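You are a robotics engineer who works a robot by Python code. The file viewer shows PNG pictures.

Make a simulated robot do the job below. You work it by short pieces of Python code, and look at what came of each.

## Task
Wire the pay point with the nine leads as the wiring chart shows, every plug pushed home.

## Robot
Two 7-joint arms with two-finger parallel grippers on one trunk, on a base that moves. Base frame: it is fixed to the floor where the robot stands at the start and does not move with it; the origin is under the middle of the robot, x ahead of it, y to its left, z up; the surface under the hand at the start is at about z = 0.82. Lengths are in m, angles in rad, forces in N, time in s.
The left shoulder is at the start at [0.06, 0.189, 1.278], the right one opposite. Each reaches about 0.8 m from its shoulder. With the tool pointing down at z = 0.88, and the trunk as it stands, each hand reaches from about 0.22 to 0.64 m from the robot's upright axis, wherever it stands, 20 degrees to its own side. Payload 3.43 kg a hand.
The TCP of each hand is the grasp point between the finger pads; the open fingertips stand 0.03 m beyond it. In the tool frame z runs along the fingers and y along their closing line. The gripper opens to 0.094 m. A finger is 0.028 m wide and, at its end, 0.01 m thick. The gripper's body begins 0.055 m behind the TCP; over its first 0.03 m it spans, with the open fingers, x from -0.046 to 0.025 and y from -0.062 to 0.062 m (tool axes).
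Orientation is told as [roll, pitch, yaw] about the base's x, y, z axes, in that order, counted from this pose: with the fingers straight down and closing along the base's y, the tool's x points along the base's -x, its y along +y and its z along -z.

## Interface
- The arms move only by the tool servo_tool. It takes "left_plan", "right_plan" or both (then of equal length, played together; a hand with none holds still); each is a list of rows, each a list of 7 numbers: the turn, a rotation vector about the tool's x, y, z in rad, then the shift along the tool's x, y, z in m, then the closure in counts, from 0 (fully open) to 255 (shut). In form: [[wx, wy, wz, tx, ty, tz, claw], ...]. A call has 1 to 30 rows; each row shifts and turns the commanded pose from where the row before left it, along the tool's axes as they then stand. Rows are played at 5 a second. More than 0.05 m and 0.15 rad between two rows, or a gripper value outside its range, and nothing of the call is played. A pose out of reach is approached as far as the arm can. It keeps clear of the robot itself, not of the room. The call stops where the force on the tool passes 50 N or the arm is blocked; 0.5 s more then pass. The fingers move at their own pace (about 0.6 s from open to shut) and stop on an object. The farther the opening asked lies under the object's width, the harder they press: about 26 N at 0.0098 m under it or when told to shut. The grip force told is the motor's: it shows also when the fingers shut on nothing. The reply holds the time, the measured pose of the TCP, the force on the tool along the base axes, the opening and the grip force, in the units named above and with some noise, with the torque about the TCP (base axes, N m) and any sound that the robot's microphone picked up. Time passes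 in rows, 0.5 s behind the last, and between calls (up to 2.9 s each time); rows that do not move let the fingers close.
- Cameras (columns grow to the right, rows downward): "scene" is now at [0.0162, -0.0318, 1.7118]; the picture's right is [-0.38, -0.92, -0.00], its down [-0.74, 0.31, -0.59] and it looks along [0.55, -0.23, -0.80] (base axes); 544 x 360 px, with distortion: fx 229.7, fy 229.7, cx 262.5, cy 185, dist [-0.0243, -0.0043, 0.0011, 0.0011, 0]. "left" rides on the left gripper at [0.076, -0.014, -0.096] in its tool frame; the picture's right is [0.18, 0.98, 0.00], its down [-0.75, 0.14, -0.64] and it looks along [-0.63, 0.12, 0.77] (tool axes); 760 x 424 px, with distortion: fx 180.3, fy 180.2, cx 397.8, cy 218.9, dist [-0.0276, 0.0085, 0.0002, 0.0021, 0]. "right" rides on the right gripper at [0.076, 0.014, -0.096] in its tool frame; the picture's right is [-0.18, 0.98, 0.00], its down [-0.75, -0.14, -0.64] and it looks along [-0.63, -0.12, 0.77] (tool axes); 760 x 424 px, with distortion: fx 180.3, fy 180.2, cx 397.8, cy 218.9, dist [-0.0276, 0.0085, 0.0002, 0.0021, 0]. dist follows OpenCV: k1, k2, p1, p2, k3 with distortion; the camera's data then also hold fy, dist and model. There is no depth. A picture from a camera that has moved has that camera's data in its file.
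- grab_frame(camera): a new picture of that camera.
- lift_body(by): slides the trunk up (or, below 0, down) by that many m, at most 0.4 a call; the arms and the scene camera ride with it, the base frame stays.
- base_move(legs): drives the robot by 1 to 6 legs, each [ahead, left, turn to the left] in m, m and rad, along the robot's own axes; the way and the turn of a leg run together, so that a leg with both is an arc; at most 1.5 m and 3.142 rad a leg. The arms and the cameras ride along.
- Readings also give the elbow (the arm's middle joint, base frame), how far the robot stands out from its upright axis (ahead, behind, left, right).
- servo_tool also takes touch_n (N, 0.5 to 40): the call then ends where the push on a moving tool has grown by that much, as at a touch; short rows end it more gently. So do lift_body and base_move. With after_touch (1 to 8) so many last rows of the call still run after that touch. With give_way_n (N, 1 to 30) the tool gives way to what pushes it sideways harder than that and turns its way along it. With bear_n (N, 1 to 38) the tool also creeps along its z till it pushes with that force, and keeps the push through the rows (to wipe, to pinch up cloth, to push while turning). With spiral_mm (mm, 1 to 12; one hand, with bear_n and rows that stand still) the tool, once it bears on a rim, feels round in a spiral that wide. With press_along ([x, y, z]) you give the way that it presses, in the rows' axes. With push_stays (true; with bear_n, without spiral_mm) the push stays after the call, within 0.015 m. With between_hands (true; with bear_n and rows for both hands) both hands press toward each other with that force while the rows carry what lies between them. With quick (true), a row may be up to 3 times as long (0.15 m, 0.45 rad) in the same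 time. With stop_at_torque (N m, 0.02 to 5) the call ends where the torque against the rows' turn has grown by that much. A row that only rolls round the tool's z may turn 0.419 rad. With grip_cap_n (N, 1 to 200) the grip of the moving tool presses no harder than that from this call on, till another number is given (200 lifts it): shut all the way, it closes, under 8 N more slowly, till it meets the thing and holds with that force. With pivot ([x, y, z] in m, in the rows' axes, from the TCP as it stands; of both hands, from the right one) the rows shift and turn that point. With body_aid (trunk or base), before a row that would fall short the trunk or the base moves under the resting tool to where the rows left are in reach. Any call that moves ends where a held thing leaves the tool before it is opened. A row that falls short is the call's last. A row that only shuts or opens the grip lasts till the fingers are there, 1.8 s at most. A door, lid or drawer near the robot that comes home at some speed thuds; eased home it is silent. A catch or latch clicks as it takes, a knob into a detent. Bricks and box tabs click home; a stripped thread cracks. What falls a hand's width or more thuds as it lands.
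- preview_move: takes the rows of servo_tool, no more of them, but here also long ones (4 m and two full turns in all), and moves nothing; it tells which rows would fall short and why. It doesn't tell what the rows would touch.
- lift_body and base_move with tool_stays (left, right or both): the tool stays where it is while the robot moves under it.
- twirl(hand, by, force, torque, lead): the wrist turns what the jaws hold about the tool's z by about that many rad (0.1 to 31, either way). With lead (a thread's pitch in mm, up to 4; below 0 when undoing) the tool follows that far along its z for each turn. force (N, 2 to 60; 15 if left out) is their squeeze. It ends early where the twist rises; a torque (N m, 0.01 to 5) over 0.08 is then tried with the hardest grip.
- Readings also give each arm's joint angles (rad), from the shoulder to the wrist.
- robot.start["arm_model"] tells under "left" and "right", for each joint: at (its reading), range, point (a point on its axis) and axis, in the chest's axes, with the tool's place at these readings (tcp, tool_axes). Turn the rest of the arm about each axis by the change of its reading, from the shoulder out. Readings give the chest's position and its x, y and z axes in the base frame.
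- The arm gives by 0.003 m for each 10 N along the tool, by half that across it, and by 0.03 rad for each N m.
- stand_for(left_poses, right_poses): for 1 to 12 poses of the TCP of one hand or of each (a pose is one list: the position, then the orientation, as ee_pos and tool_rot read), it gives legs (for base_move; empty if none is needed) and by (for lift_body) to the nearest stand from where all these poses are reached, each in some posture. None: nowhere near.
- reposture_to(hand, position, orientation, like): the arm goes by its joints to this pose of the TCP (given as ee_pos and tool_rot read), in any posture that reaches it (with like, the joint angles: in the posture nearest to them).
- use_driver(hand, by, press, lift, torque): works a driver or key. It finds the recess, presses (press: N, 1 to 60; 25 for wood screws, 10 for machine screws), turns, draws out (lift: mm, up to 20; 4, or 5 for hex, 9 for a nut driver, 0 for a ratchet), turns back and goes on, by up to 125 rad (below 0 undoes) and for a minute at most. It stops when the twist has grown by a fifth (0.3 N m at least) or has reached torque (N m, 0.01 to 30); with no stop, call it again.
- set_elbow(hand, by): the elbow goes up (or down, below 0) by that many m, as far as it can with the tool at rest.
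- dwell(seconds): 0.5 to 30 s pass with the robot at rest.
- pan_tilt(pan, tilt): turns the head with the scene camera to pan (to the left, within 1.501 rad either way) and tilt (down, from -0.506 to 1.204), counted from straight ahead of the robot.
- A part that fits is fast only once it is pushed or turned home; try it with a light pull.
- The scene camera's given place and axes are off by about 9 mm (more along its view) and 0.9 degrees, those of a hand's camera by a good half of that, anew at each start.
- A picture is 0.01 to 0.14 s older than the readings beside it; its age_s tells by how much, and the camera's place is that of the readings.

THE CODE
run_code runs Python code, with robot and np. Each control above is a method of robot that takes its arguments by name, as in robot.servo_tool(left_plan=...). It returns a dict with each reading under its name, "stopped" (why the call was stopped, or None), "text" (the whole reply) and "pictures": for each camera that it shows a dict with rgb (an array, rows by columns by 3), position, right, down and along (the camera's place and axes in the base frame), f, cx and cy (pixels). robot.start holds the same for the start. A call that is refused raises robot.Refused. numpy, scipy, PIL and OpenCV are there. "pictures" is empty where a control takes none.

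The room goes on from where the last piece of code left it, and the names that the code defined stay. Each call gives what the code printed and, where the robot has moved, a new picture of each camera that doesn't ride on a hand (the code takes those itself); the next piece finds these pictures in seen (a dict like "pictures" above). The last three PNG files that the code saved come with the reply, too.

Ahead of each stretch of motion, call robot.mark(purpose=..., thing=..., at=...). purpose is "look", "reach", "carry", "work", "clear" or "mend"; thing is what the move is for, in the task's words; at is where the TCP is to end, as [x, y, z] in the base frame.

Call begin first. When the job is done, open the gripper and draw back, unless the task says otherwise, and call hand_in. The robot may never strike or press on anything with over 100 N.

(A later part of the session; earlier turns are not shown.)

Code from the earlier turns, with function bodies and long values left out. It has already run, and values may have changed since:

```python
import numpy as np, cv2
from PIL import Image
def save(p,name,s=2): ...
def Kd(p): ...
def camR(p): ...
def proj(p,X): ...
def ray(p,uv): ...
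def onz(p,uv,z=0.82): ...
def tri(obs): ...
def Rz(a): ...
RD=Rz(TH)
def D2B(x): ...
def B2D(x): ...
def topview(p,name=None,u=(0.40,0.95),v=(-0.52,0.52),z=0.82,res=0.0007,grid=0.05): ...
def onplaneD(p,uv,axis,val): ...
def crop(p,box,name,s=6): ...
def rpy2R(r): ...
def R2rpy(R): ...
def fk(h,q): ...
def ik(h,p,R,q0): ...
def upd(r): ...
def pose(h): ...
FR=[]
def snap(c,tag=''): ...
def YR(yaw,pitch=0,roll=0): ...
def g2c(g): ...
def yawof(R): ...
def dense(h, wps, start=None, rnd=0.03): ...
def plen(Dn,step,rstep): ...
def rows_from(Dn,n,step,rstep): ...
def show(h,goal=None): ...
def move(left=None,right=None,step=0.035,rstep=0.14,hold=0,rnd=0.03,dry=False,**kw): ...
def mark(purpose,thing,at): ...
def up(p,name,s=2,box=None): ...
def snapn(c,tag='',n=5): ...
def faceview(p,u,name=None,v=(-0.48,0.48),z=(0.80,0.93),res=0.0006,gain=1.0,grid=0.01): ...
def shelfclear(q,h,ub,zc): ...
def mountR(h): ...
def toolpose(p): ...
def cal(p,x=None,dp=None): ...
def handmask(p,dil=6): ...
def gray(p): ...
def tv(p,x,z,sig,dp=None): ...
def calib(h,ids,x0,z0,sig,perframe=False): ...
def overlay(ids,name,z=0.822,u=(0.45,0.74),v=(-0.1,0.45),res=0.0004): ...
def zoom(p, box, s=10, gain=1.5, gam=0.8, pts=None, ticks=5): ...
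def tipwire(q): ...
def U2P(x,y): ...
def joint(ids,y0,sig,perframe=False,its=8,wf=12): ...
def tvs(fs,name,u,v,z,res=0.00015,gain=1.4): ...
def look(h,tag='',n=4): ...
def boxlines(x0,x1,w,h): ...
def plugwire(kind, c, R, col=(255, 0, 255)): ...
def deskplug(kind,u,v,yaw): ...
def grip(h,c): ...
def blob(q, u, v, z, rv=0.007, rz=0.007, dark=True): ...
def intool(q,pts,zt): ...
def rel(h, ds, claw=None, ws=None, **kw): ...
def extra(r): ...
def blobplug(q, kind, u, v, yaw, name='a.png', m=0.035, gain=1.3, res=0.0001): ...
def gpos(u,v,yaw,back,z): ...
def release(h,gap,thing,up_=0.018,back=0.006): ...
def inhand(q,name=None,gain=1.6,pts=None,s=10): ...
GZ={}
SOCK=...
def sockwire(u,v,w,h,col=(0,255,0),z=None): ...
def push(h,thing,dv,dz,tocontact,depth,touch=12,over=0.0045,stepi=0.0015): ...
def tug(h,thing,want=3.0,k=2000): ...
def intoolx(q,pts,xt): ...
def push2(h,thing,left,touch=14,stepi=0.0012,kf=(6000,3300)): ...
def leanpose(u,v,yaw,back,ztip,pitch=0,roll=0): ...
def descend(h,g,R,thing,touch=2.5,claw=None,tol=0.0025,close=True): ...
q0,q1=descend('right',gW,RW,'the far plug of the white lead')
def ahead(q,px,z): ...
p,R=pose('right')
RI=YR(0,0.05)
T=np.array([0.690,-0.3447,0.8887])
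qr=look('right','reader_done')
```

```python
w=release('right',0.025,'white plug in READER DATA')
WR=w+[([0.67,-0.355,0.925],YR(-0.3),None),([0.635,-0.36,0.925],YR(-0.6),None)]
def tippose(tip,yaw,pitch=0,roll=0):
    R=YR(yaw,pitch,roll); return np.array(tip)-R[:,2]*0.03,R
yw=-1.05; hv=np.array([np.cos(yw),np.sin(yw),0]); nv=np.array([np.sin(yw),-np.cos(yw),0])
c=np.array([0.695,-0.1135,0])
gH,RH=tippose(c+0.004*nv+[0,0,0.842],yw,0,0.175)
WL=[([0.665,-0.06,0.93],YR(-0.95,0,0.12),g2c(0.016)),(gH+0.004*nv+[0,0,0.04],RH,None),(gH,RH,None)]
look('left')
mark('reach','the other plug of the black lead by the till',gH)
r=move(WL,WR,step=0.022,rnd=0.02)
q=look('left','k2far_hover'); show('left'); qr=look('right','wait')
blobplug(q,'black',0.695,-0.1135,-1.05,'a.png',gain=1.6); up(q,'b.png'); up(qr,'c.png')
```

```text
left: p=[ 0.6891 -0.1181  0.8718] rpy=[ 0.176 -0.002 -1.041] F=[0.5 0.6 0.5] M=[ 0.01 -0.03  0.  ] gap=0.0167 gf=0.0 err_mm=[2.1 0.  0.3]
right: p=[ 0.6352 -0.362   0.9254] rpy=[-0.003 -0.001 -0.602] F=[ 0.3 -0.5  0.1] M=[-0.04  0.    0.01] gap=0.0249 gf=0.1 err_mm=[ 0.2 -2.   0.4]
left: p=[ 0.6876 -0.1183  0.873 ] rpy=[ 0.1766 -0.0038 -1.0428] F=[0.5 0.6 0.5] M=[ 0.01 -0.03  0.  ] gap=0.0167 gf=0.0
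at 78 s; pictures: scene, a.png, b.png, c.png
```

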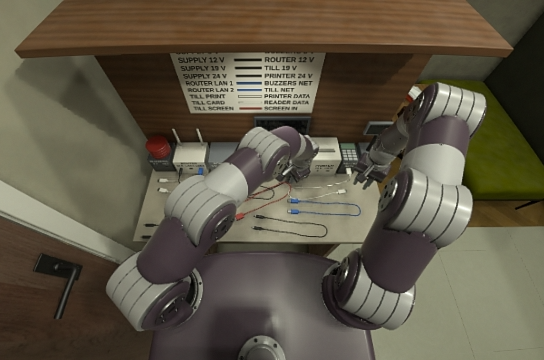

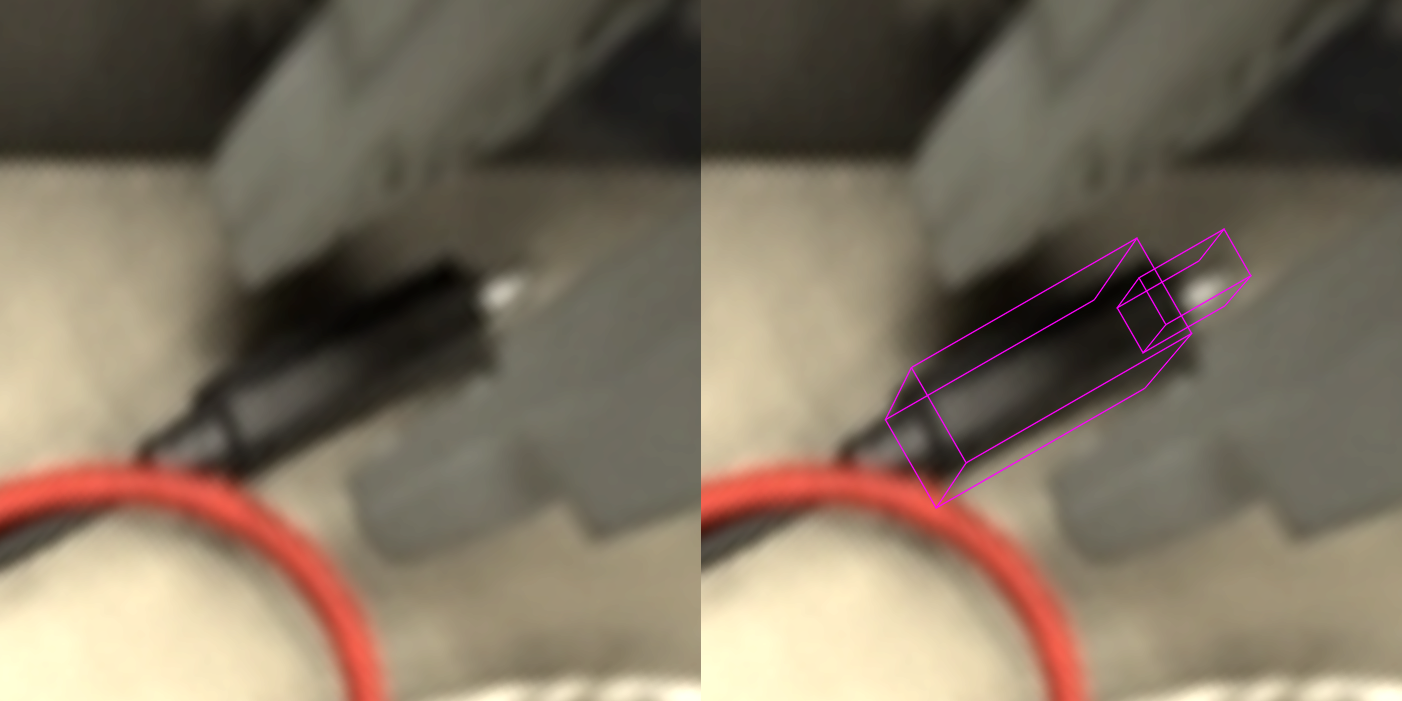

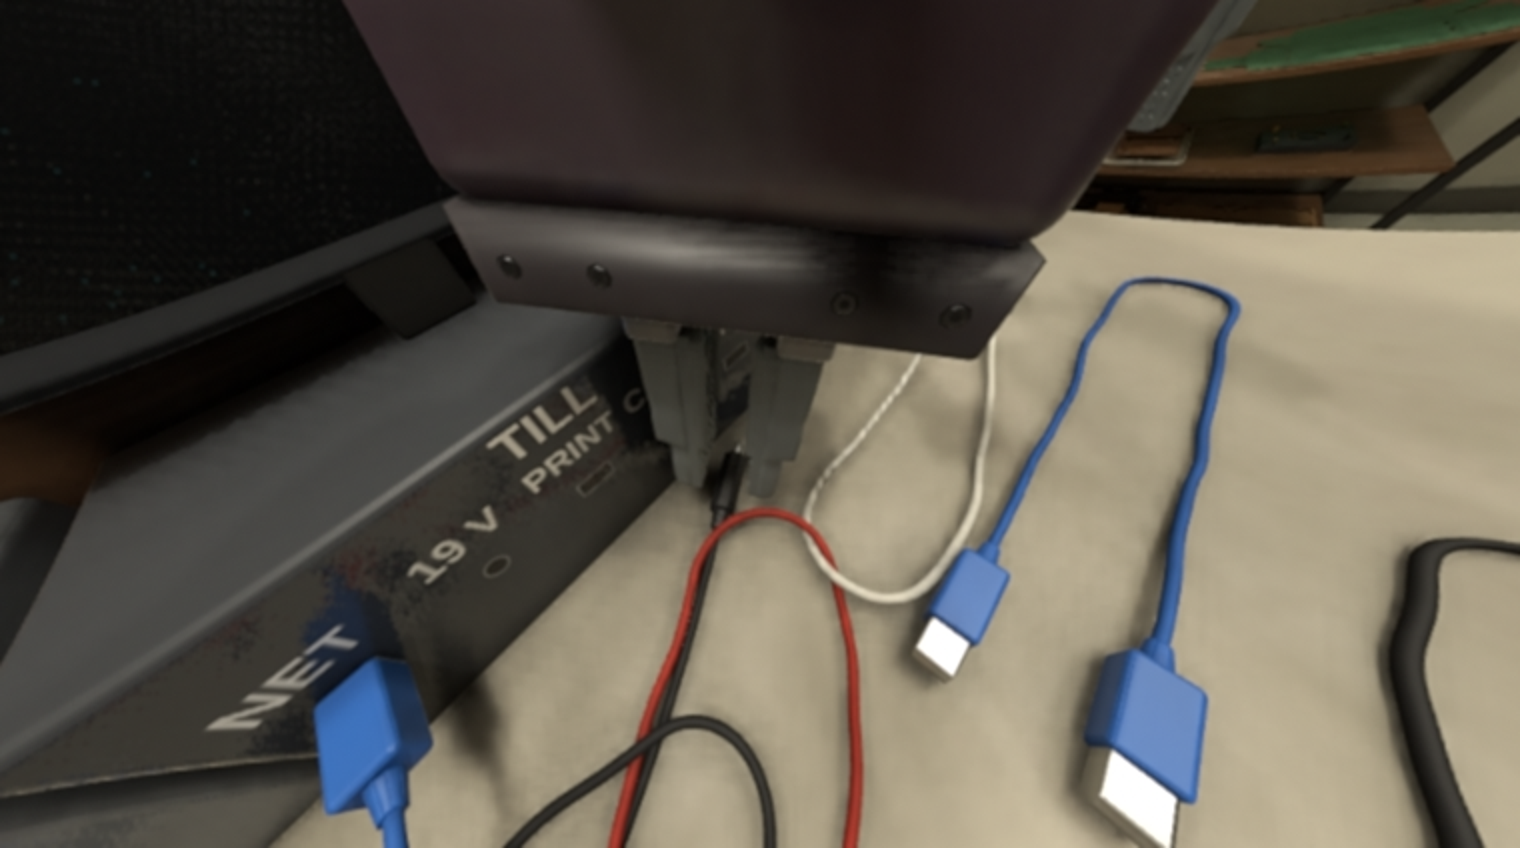

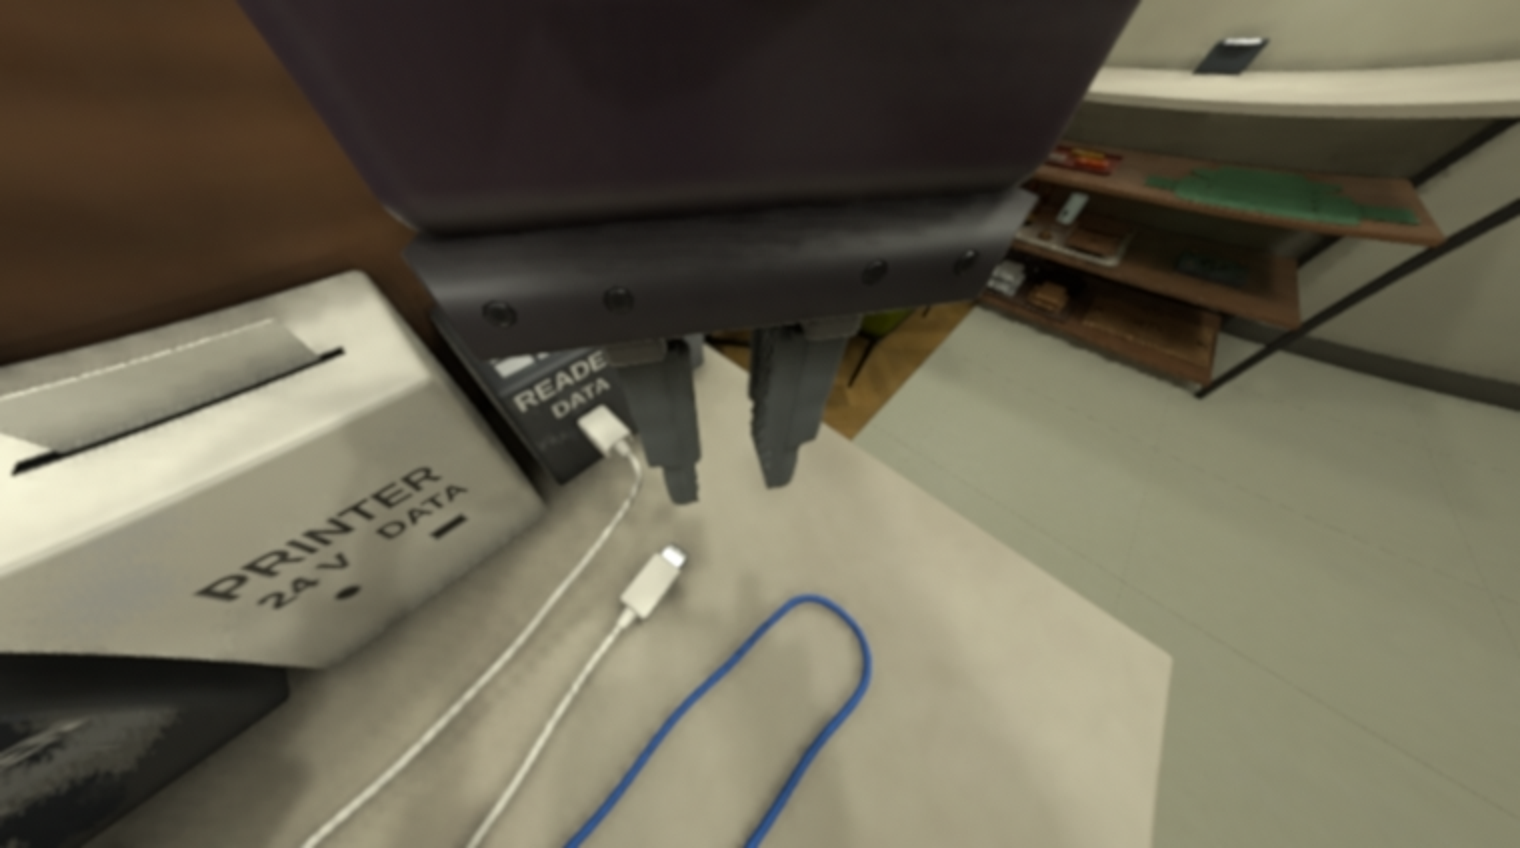

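```python
yw=-1.07; hv=np.array([np.cos(yw),np.sin(yw),0]); nv=np.array([np.sin(yw),-np.cos(yw),0]); c=np.array([0.6945,-0.1135,0])
g1,R1=tippose(c+0.0017*nv-0.001*hv+[0,0,0.8255],yw,0,0.175)
g2,R2=tippose(c+0.0008*nv-0.0065*hv+[0,0,0.8240],yw,0,0.11)
p,_=pose('left')
mark('reach','the other plug of the black lead by the till',g2)
r=move([(np.r_[g1[:2],p[2]-0.005],R1,None),(g1,R1,None),(g2,R2,None)],step=0.004,rstep=0.04,rnd=0.002,touch_n=2.5)
q0=look('left','k2far_down'); show('left')
Image.fromarray(zoom(q0,(310,170,430,280),s=8,gain=2.0,gam=1)).save('a.png')
```

```text
>> stopped in row 8 (left hand): the force on the tool changed by as much as was asked; the commanded pose now lies on the row's line, as far along as the tool got | stopped in row 8 (left hand): the force on the tool changed by as much as was asked; the commanded pose now lies on the row's line, as far along as the tool got
left: p=[ 0.6887 -0.1151  0.8554] rpy=[ 0.151  0.002 -1.074] F=[0.3 1.5 3.3] M=[0.03 0.07 0.  ] gap=0.0167 gf=0.1 err_mm=[ 1.  -5.3  1.6]
left: p=[ 0.6882 -0.1139  0.8559] rpy=[ 0.1535  0.002  -1.0728] F=[0.3 1.5 3.3] M=[0.03 0.07 0.  ] gap=0.0167 gf=0.1
at 80 s; pictures: scene, a.png
```

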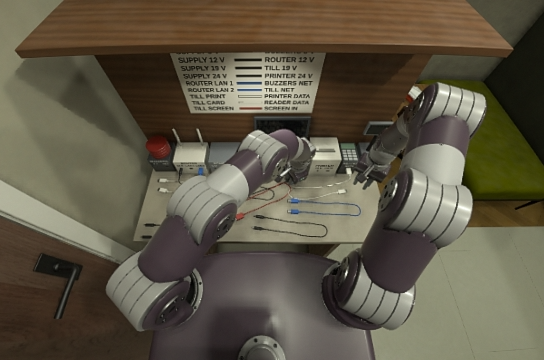

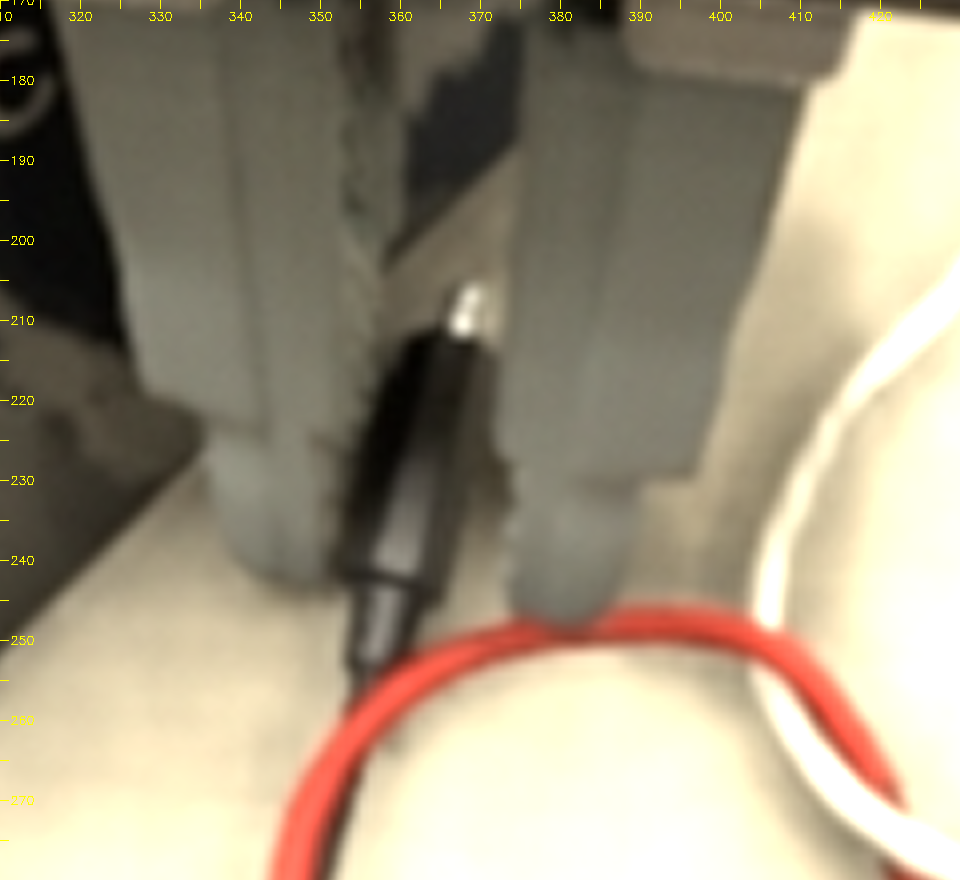

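```python
p,R=pose('left'); tip=p+R[:,2]*0.03; print(tip)
a1,Ra=tippose(tip+0.003*hv+0.0003*nv+[0,0,0.001],yw,0,0.18)
a2,_=tippose(tip+0.003*hv+0.0003*nv+[0,0,-0.0018],yw,0,0.18)
a3,Rb=tippose(tip-0.005*hv-0.0008*nv+[0,0,-0.0028],yw,0,0.10)
mark('mend','the other plug of the black lead by the till',a3)
r=move([(a1,Ra,None),(a2,Ra,None),(a3,Rb,None)],step=0.002,rstep=0.03,rnd=0.0007,touch_n=6)
q0=look('left','k2far_down2'); show('left'); p,R=pose('left'); print(p+R[:,2]*0.03)
Image.fromarray(zoom(q0,(310,170,430,280),s=8,gain=2.0,gam=1)).save('a.png')
```

```text
[ 0.6922 -0.1116  0.8263]
  >> stopped in row 6 (left hand): the force on the tool changed by as much as was asked; the commanded pose now lies on the row's line, as far along as the tool got | stopped in row 6 (left hand): the force on the tool changed by as much as was asked; the commanded pose now lies on the row's line, as far along as the tool got
left: p=[ 0.6891 -0.1167  0.8555] rpy=[ 0.163 -0.001 -1.07 ] F=[-0.6  2.3  4.4] M=[ 0.1   0.09 -0.04] gap=0.0167 gf=0.1 err_mm=[ 1.2 -8.4  2.2]
left: p=[ 0.6897 -0.1178  0.8562] rpy=[ 0.1607  0.0003 -1.0718] F=[-0.6  2.3  4.4] M=[ 0.1   0.09 -0.04] gap=0.0167 gf=0.1
[ 0.694  -0.1155  0.8265]
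at 82 s; pictures: scene, a.png
```

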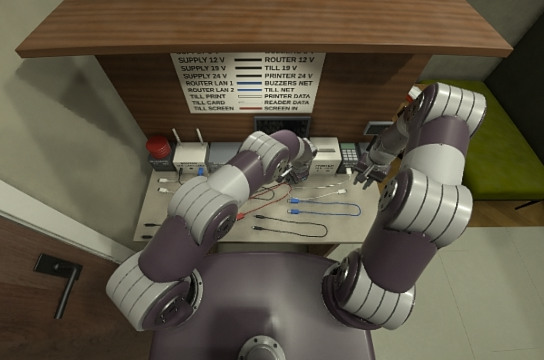

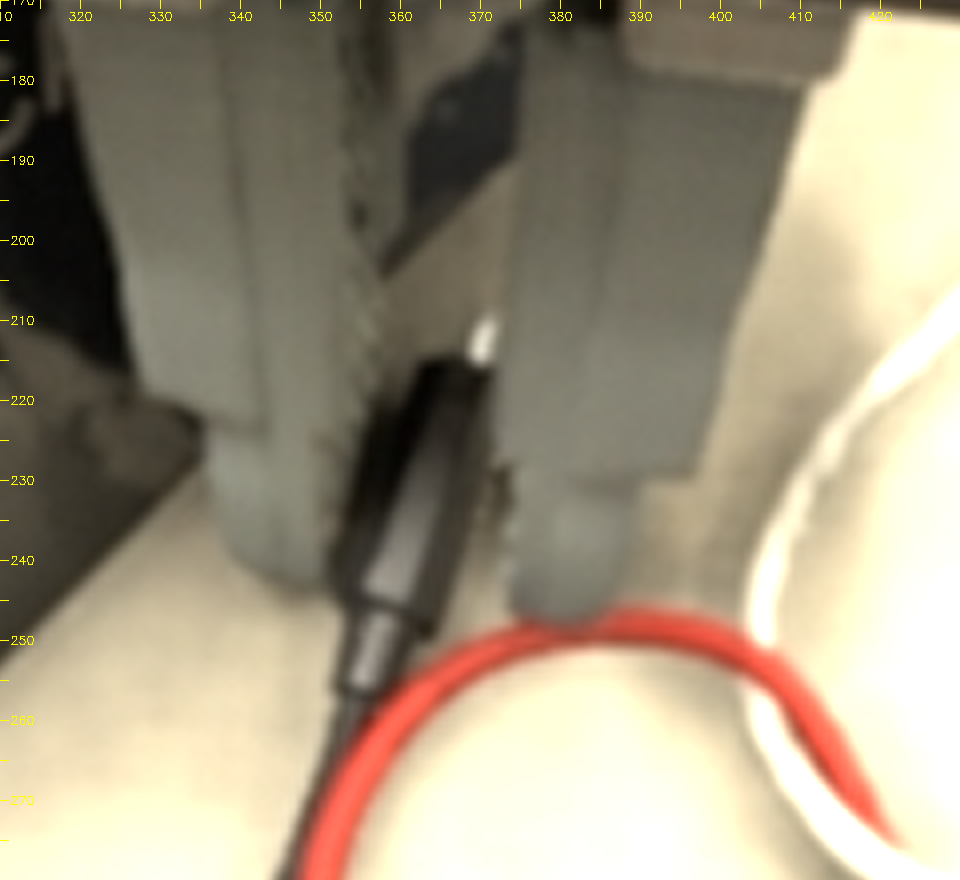

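```python
p,R=pose('left'); tip=p+R[:,2]*0.03
a3,Rb=tippose(tip-0.0088*hv-0.0012*nv+[0,0,-0.0011],-1.13,0,0.05)
mark('reach','the other plug of the black lead by the till',a3)
r=move([(a3,Rb,g2c(0.0135))],step=0.003,rstep=0.04,touch_n=8)
e1=pose('left')[0]; q0=look('left','k2far_down3'); show('left'); p,R=pose('left'); print(p+R[:,2]*0.03)
Image.fromarray(zoom(q0,(310,170,430,280),s=8,gain=2.0,gam=1)).save('a.png')
```

```text
left: p=[ 0.6911 -0.1097  0.854 ] rpy=[ 0.049 -0.006 -1.129] F=[ 0.1 -2.2  5. ] M=[-0.06  0.07  0.02] gap=0.0136 gf=0.1 err_mm=[ 1.6 -1.9 -1.4]
left: p=[ 0.6894 -0.1086  0.855 ] rpy=[ 0.0477 -0.0077 -1.1263] F=[ 0.1 -2.2  5. ] M=[-0.06  0.07  0.02] gap=0.0136 gf=0.1
[ 0.6908 -0.1082  0.825 ]
at 84 s; pictures: scene, a.png
```

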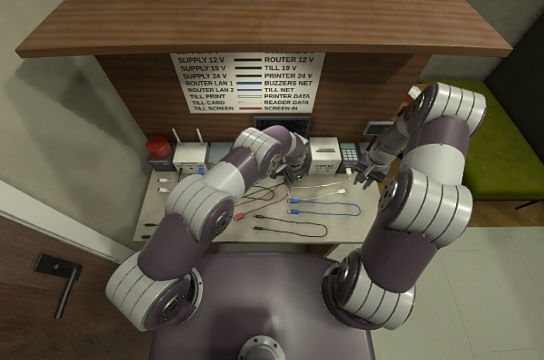

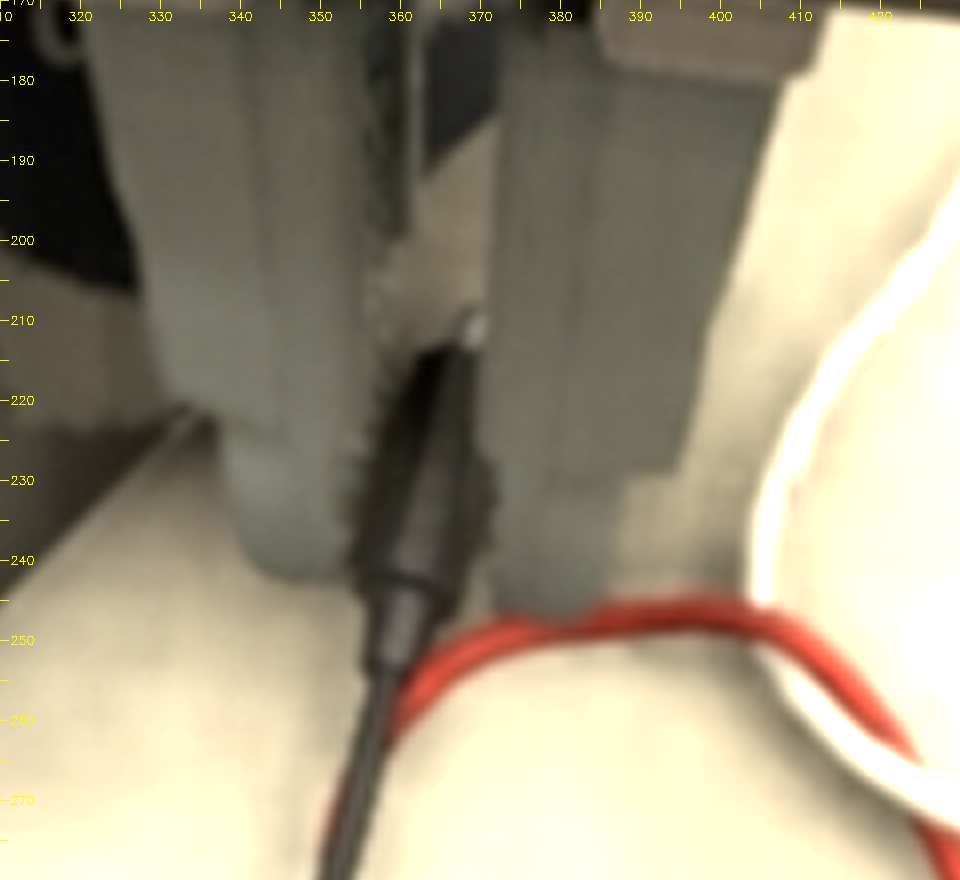

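```python
yw=-1.13; hv=np.array([np.cos(yw),np.sin(yw),0]); nv=np.array([np.sin(yw),-np.cos(yw),0])
p,R=pose('left'); tip=p+R[:,2]*0.03
a2,Rb=tippose(tip-0.001*hv-0.0004*nv+[0,0,0.0004],-1.13,0,0.045)
a3,Rc=tippose(tip-0.007*hv-0.0008*nv+[0,0,0.0002],-1.13,0,0.02)
r=move([(a2,Rb,g2c(0.018)),(a3,Rc,g2c(0.018))],step=0.002,rstep=0.04,rnd=0.0004,touch_n=8)
e1=pose('left')[0]; q0=look('left','k2far_down4'); show('left'); p,R=pose('left'); print(p+R[:,2]*0.03)
Image.fromarray(zoom(q0,(310,170,430,280),s=8,gain=2.0,gam=1)).save('a.png')
```

```text
left: p=[ 0.6881 -0.1022  0.8528] rpy=[ 0.018  0.009 -1.132] F=[ 1.5 -2.2  4.8] M=[-0.04  0.07  0.04] gap=0.018 gf=0.1 err_mm=[ 0.  -0.4 -2.4]
left: p=[ 0.6878 -0.1029  0.8537] rpy=[ 0.0179  0.0076 -1.1328] F=[ 1.5 -2.2  4.8] M=[-0.04  0.07  0.04] gap=0.018 gf=0.1
[ 0.6881 -0.1025  0.8237]
at 86 s; pictures: scene, a.png
```

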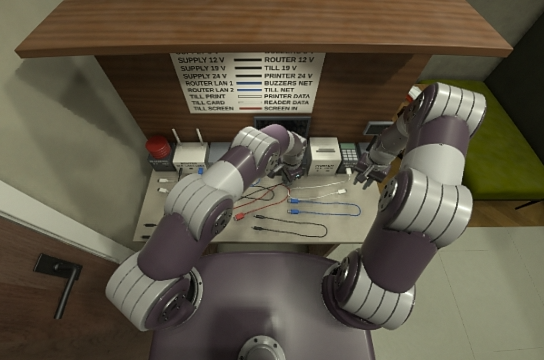

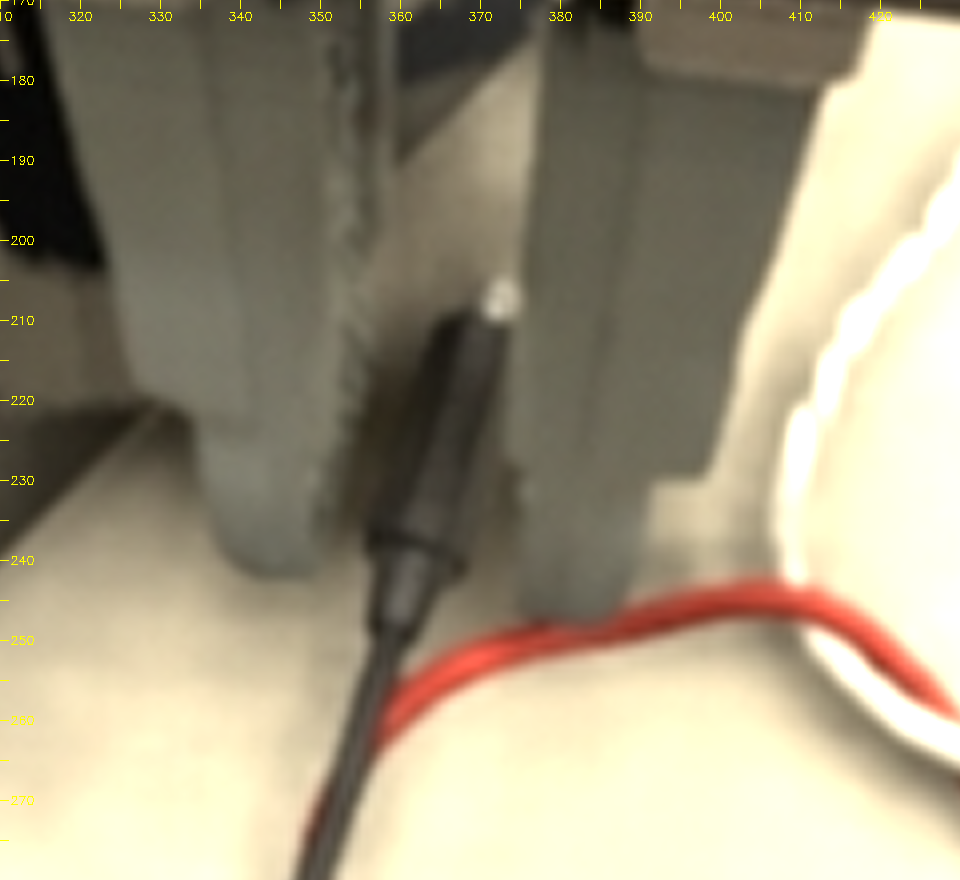

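```python
r=rel('left',[-0.001*hv]*2+[[0,0,0]])
e1=pose('left')[0]; q0=look('left','k2far_down5')
grip('left',255); e2=pose('left')[0]; q1=look('left','k2far grip'); show('left')
GZ['left']=np.mean([e1[2],e2[2],B2D(q0['T'])[2],B2D(q1['T'])[2]]); print(GZ)
Image.fromarray(np.hstack([inhand(q0,gain=2.2),inhand(q1,gain=2.2)])).save('a.png')
```

```text
left: p=[ 0.6862 -0.0997  0.8533] rpy=[ 0.019  0.005 -1.133] F=[ 0.8 -1.8  3.9] M=[-0.06  0.09  0.06] gap=0.0185 gf=0.9
left: p=[ 0.686  -0.0996  0.8532] rpy=[ 0.013  0.007 -1.131] F=[-1.  -1.4  4.6] M=[-0.02  0.12  0.06] gap=0.011 gf=25.7
left: p=[ 0.6871 -0.0995  0.854 ] rpy=[ 0.0111  0.0067 -1.1301] F=[-1.  -1.4  4.6] M=[-0.02  0.12  0.06] gap=0.011 gf=25.7
{'left': np.float64(0.8538506447473836), 'right': np.float64(0.8522228354108492)}
at 88 s; pictures: scene, a.png
```

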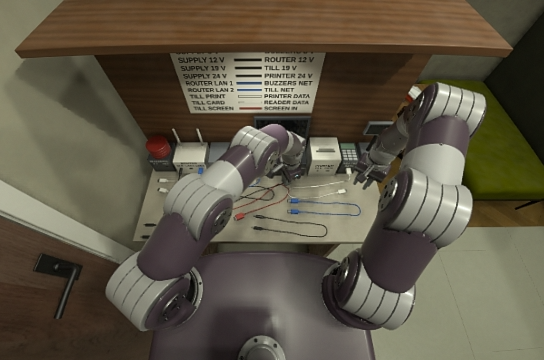

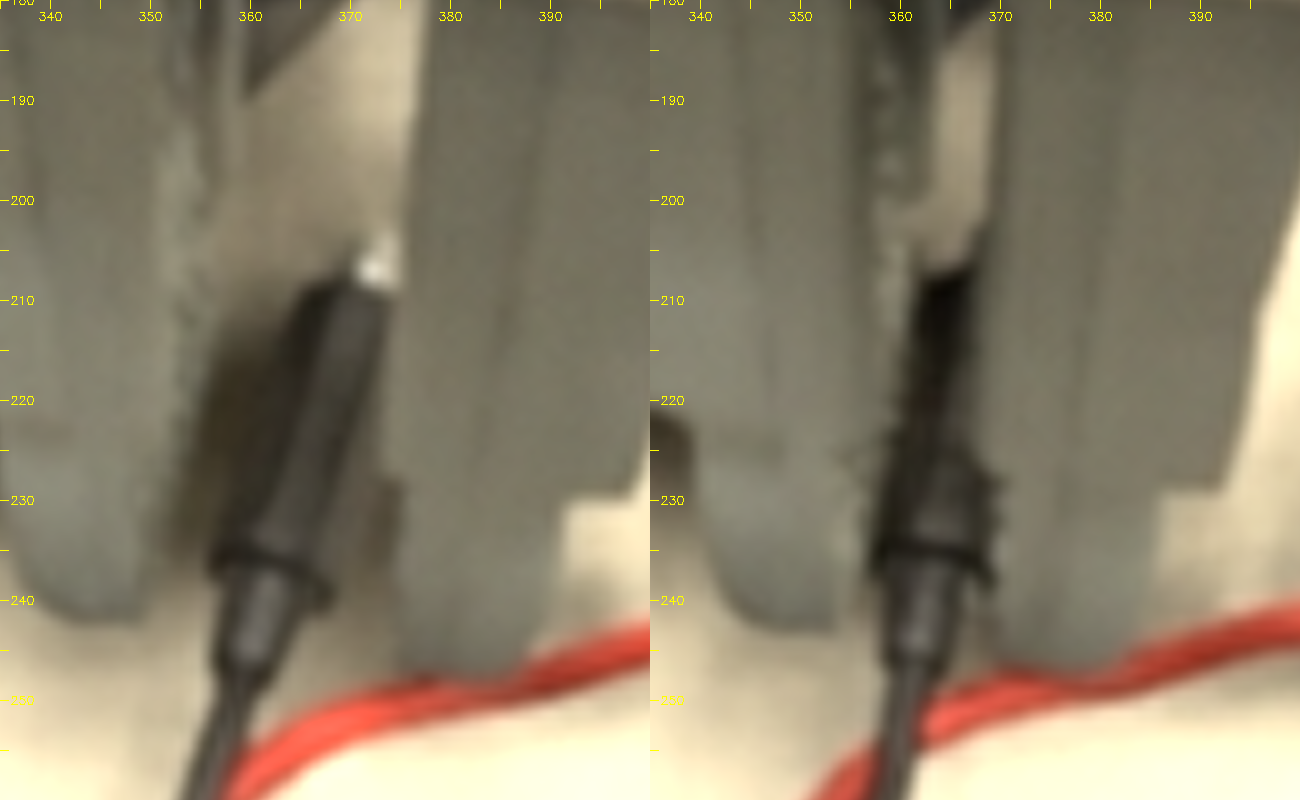

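```python
p,R=pose('left'); T=np.array([0.693,0.1432,GZ['left']+0.0353])
mark('carry','black lead to SUPPLY 12 V',T)
r=move([(p+[-0.012,0.008,0.055],YR(-1.1),255),([0.668,0.0,0.93],YR(-0.55),255),([0.668,0.115,0.915],YR(0),255),([0.675,0.1432,T[2]],YR(0),255),(T,YR(0),255)],step=0.025,rnd=0.02)
q=look('left','s12_standoff'); show('left')
up(q,'a.png'); Image.fromarray(np.hstack([inhand(q,gain=1.8),inhand(q,gain=1.8,pts=sockwire(*SOCK['s12'],0.006,0.006))])).save('b.png')
for v in(0.1032,0.0632,0.1832): print(np.round(blob(q,0.7305,v,0.862)[1:],4))
faceview(q,0.7305,'c.png',v=(0.0,0.28),z=(0.81,0.91),res=0.0002,gain=1.6)
```

```text
left: p=[0.6921 0.1428 0.8875] rpy=[-0.002 -0.006 -0.001] F=[-0.  -0.2 -0.2] M=[0.01 0.   0.02] gap=0.011 gf=26.4 err_mm=[-0.9 -0.4 -1.7]
left: p=[0.6908 0.1417 0.8877] rpy=[-0.0009 -0.0076 -0.0013] F=[-0.  -0.2 -0.2] M=[0.01 0.   0.02] gap=0.011 gf=26.4
[0.1018 0.8598]
[0.061  0.8593]
[0.1896 0.8592]
at 92 s; pictures: scene, a.png, b.png, c.png
```

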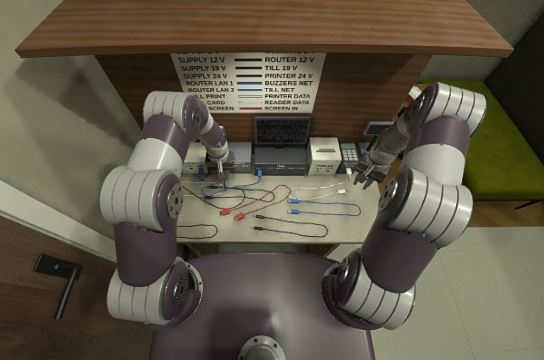

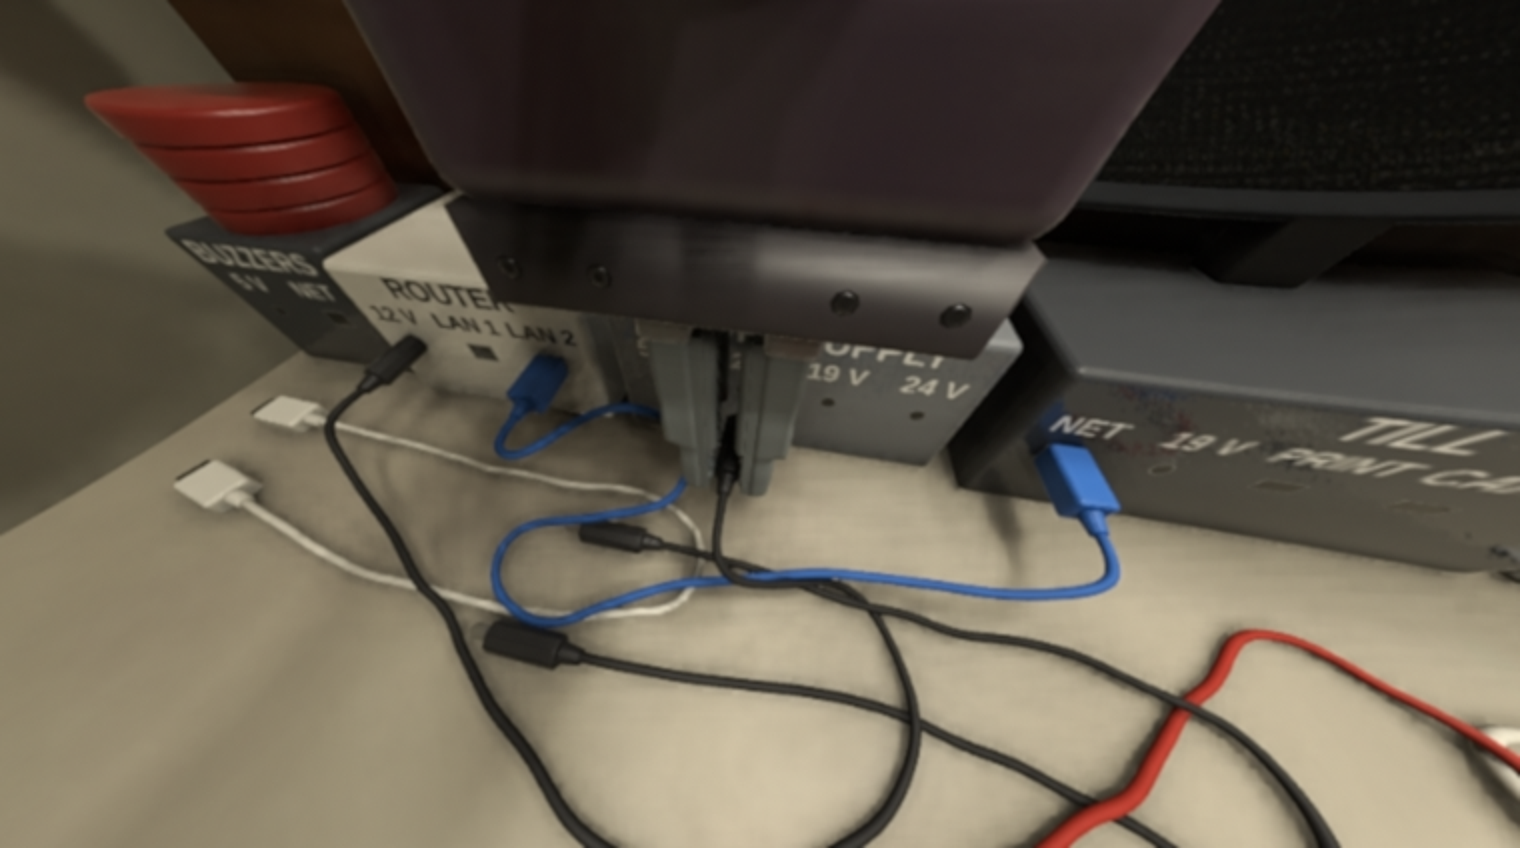

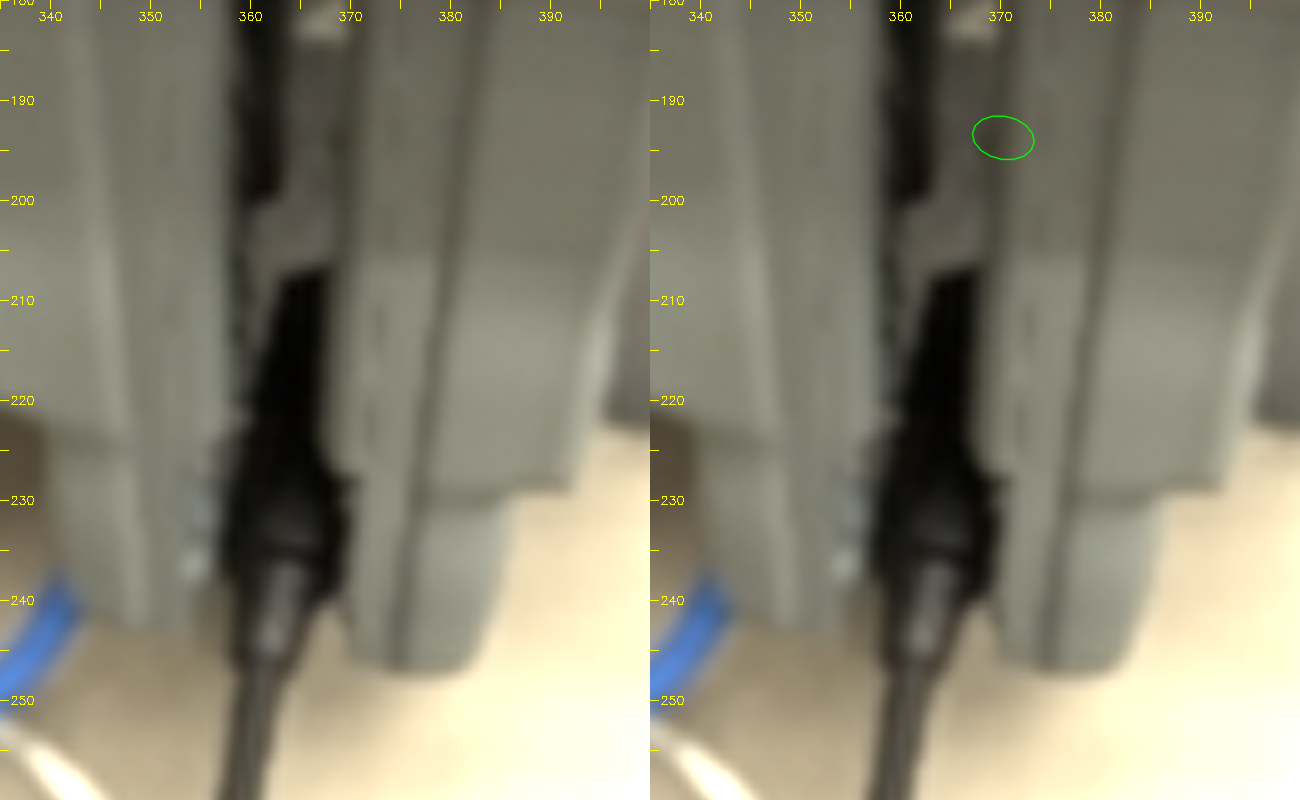

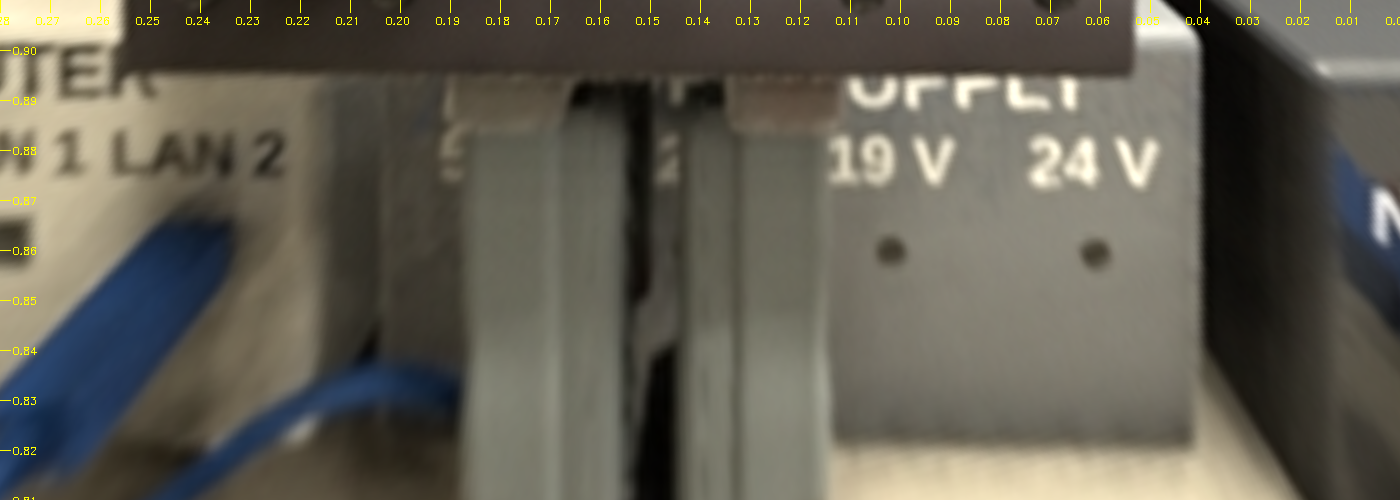

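```python
q=push('left','black plug into SUPPLY 12 V',0.0004,0.0011,0.010,0.0105,touch=14,over=0.006)
inhand(q,'a.png',gain=2.0); faceview(q,0.7305,'c.png',v=(0.0,0.28),z=(0.81,0.91),res=0.0002,gain=1.6)
```

```text
>> stopped in row 14 (left hand): the force on the tool changed by as much as was asked; the commanded pose now lies on the row's line, as far along as the tool got | heard: snap | stopped in row 14 (left hand): the force on the tool changed by as much as was asked; the commanded pose now lies on the row's line, as far along as the tool got
left: p=[0.7111 0.1428 0.8882] rpy=[ 0.001  0.001 -0.   ] F=[-3.2  2.3  1. ] M=[0.03 0.07 0.03] gap=0.011 gf=26.2
went [20.2  1.1  0.5] of 20.5
left: p=[0.709  0.1429 0.8885] rpy=[ 0.0017 -0.     -0.0003] F=[-3.2  2.3  1. ] M=[0.03 0.07 0.03] gap=0.011 gf=26.2
at 95 s; pictures: scene, a.png, c.png
```

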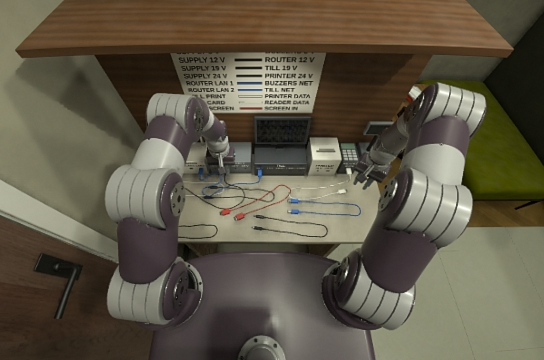

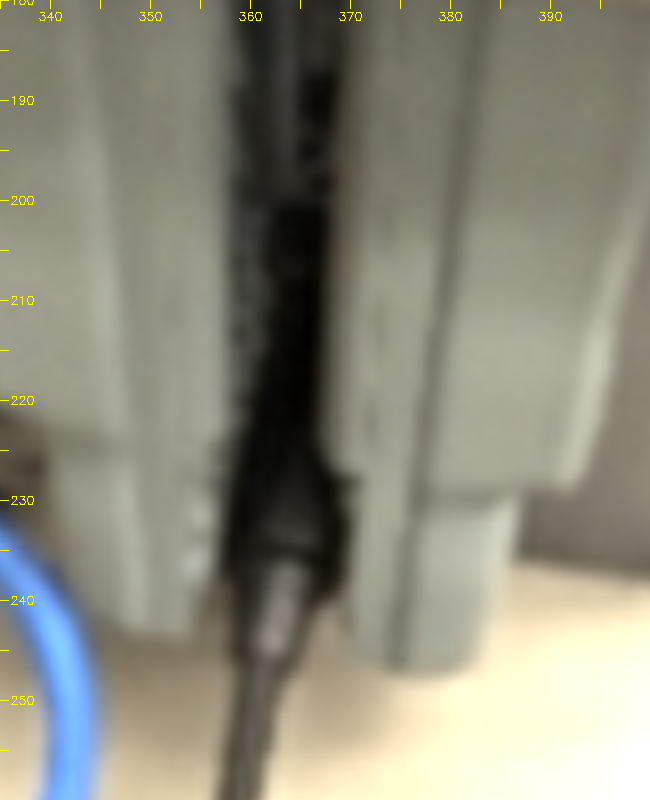

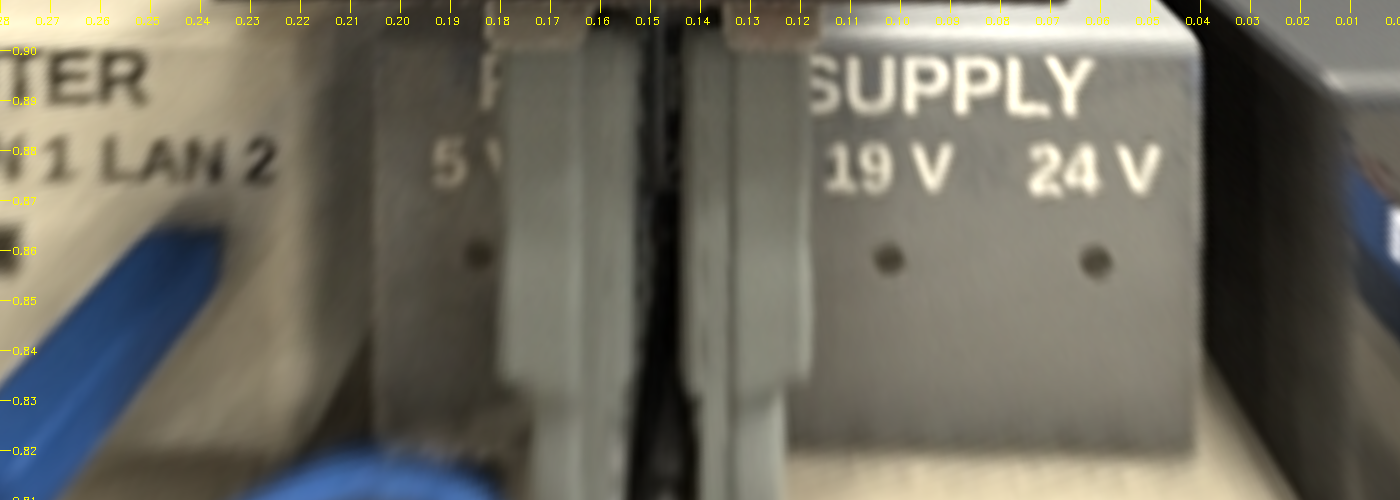

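```python
tug('left','black plug in SUPPLY 12 V',want=2.0)
q=look('left','s12_done'); show('left')
topview(q,'a.png',u=(0.54,0.74),v=(0.05,0.45),z=0.823,res=0.00028,grid=0.02)
qm=cal([p for p in FR if p['tag']=='mid'][0]); topview(qm,'b.png',u=(0.54,0.74),v=(0.05,0.45),z=0.823,res=0.00028,grid=0.02)
topview(snapn('scene',n=3),'c.png')
```

```text
left: p=[0.7109 0.1427 0.8881] rpy=[ 0.003 -0.003  0.001] F=[-0.3  2.9  2.9] M=[ 0.03 -0.05  0.03] gap=0.011 gf=25.7
left: p=[0.7084 0.143  0.8896] rpy=[ 0.0039 -0.0031 -0.0003] F=[-0.3  2.9  2.9] M=[ 0.03 -0.05  0.03] gap=0.011 gf=25.7
at 96 s; pictures: scene, a.png, b.png, c.png
```

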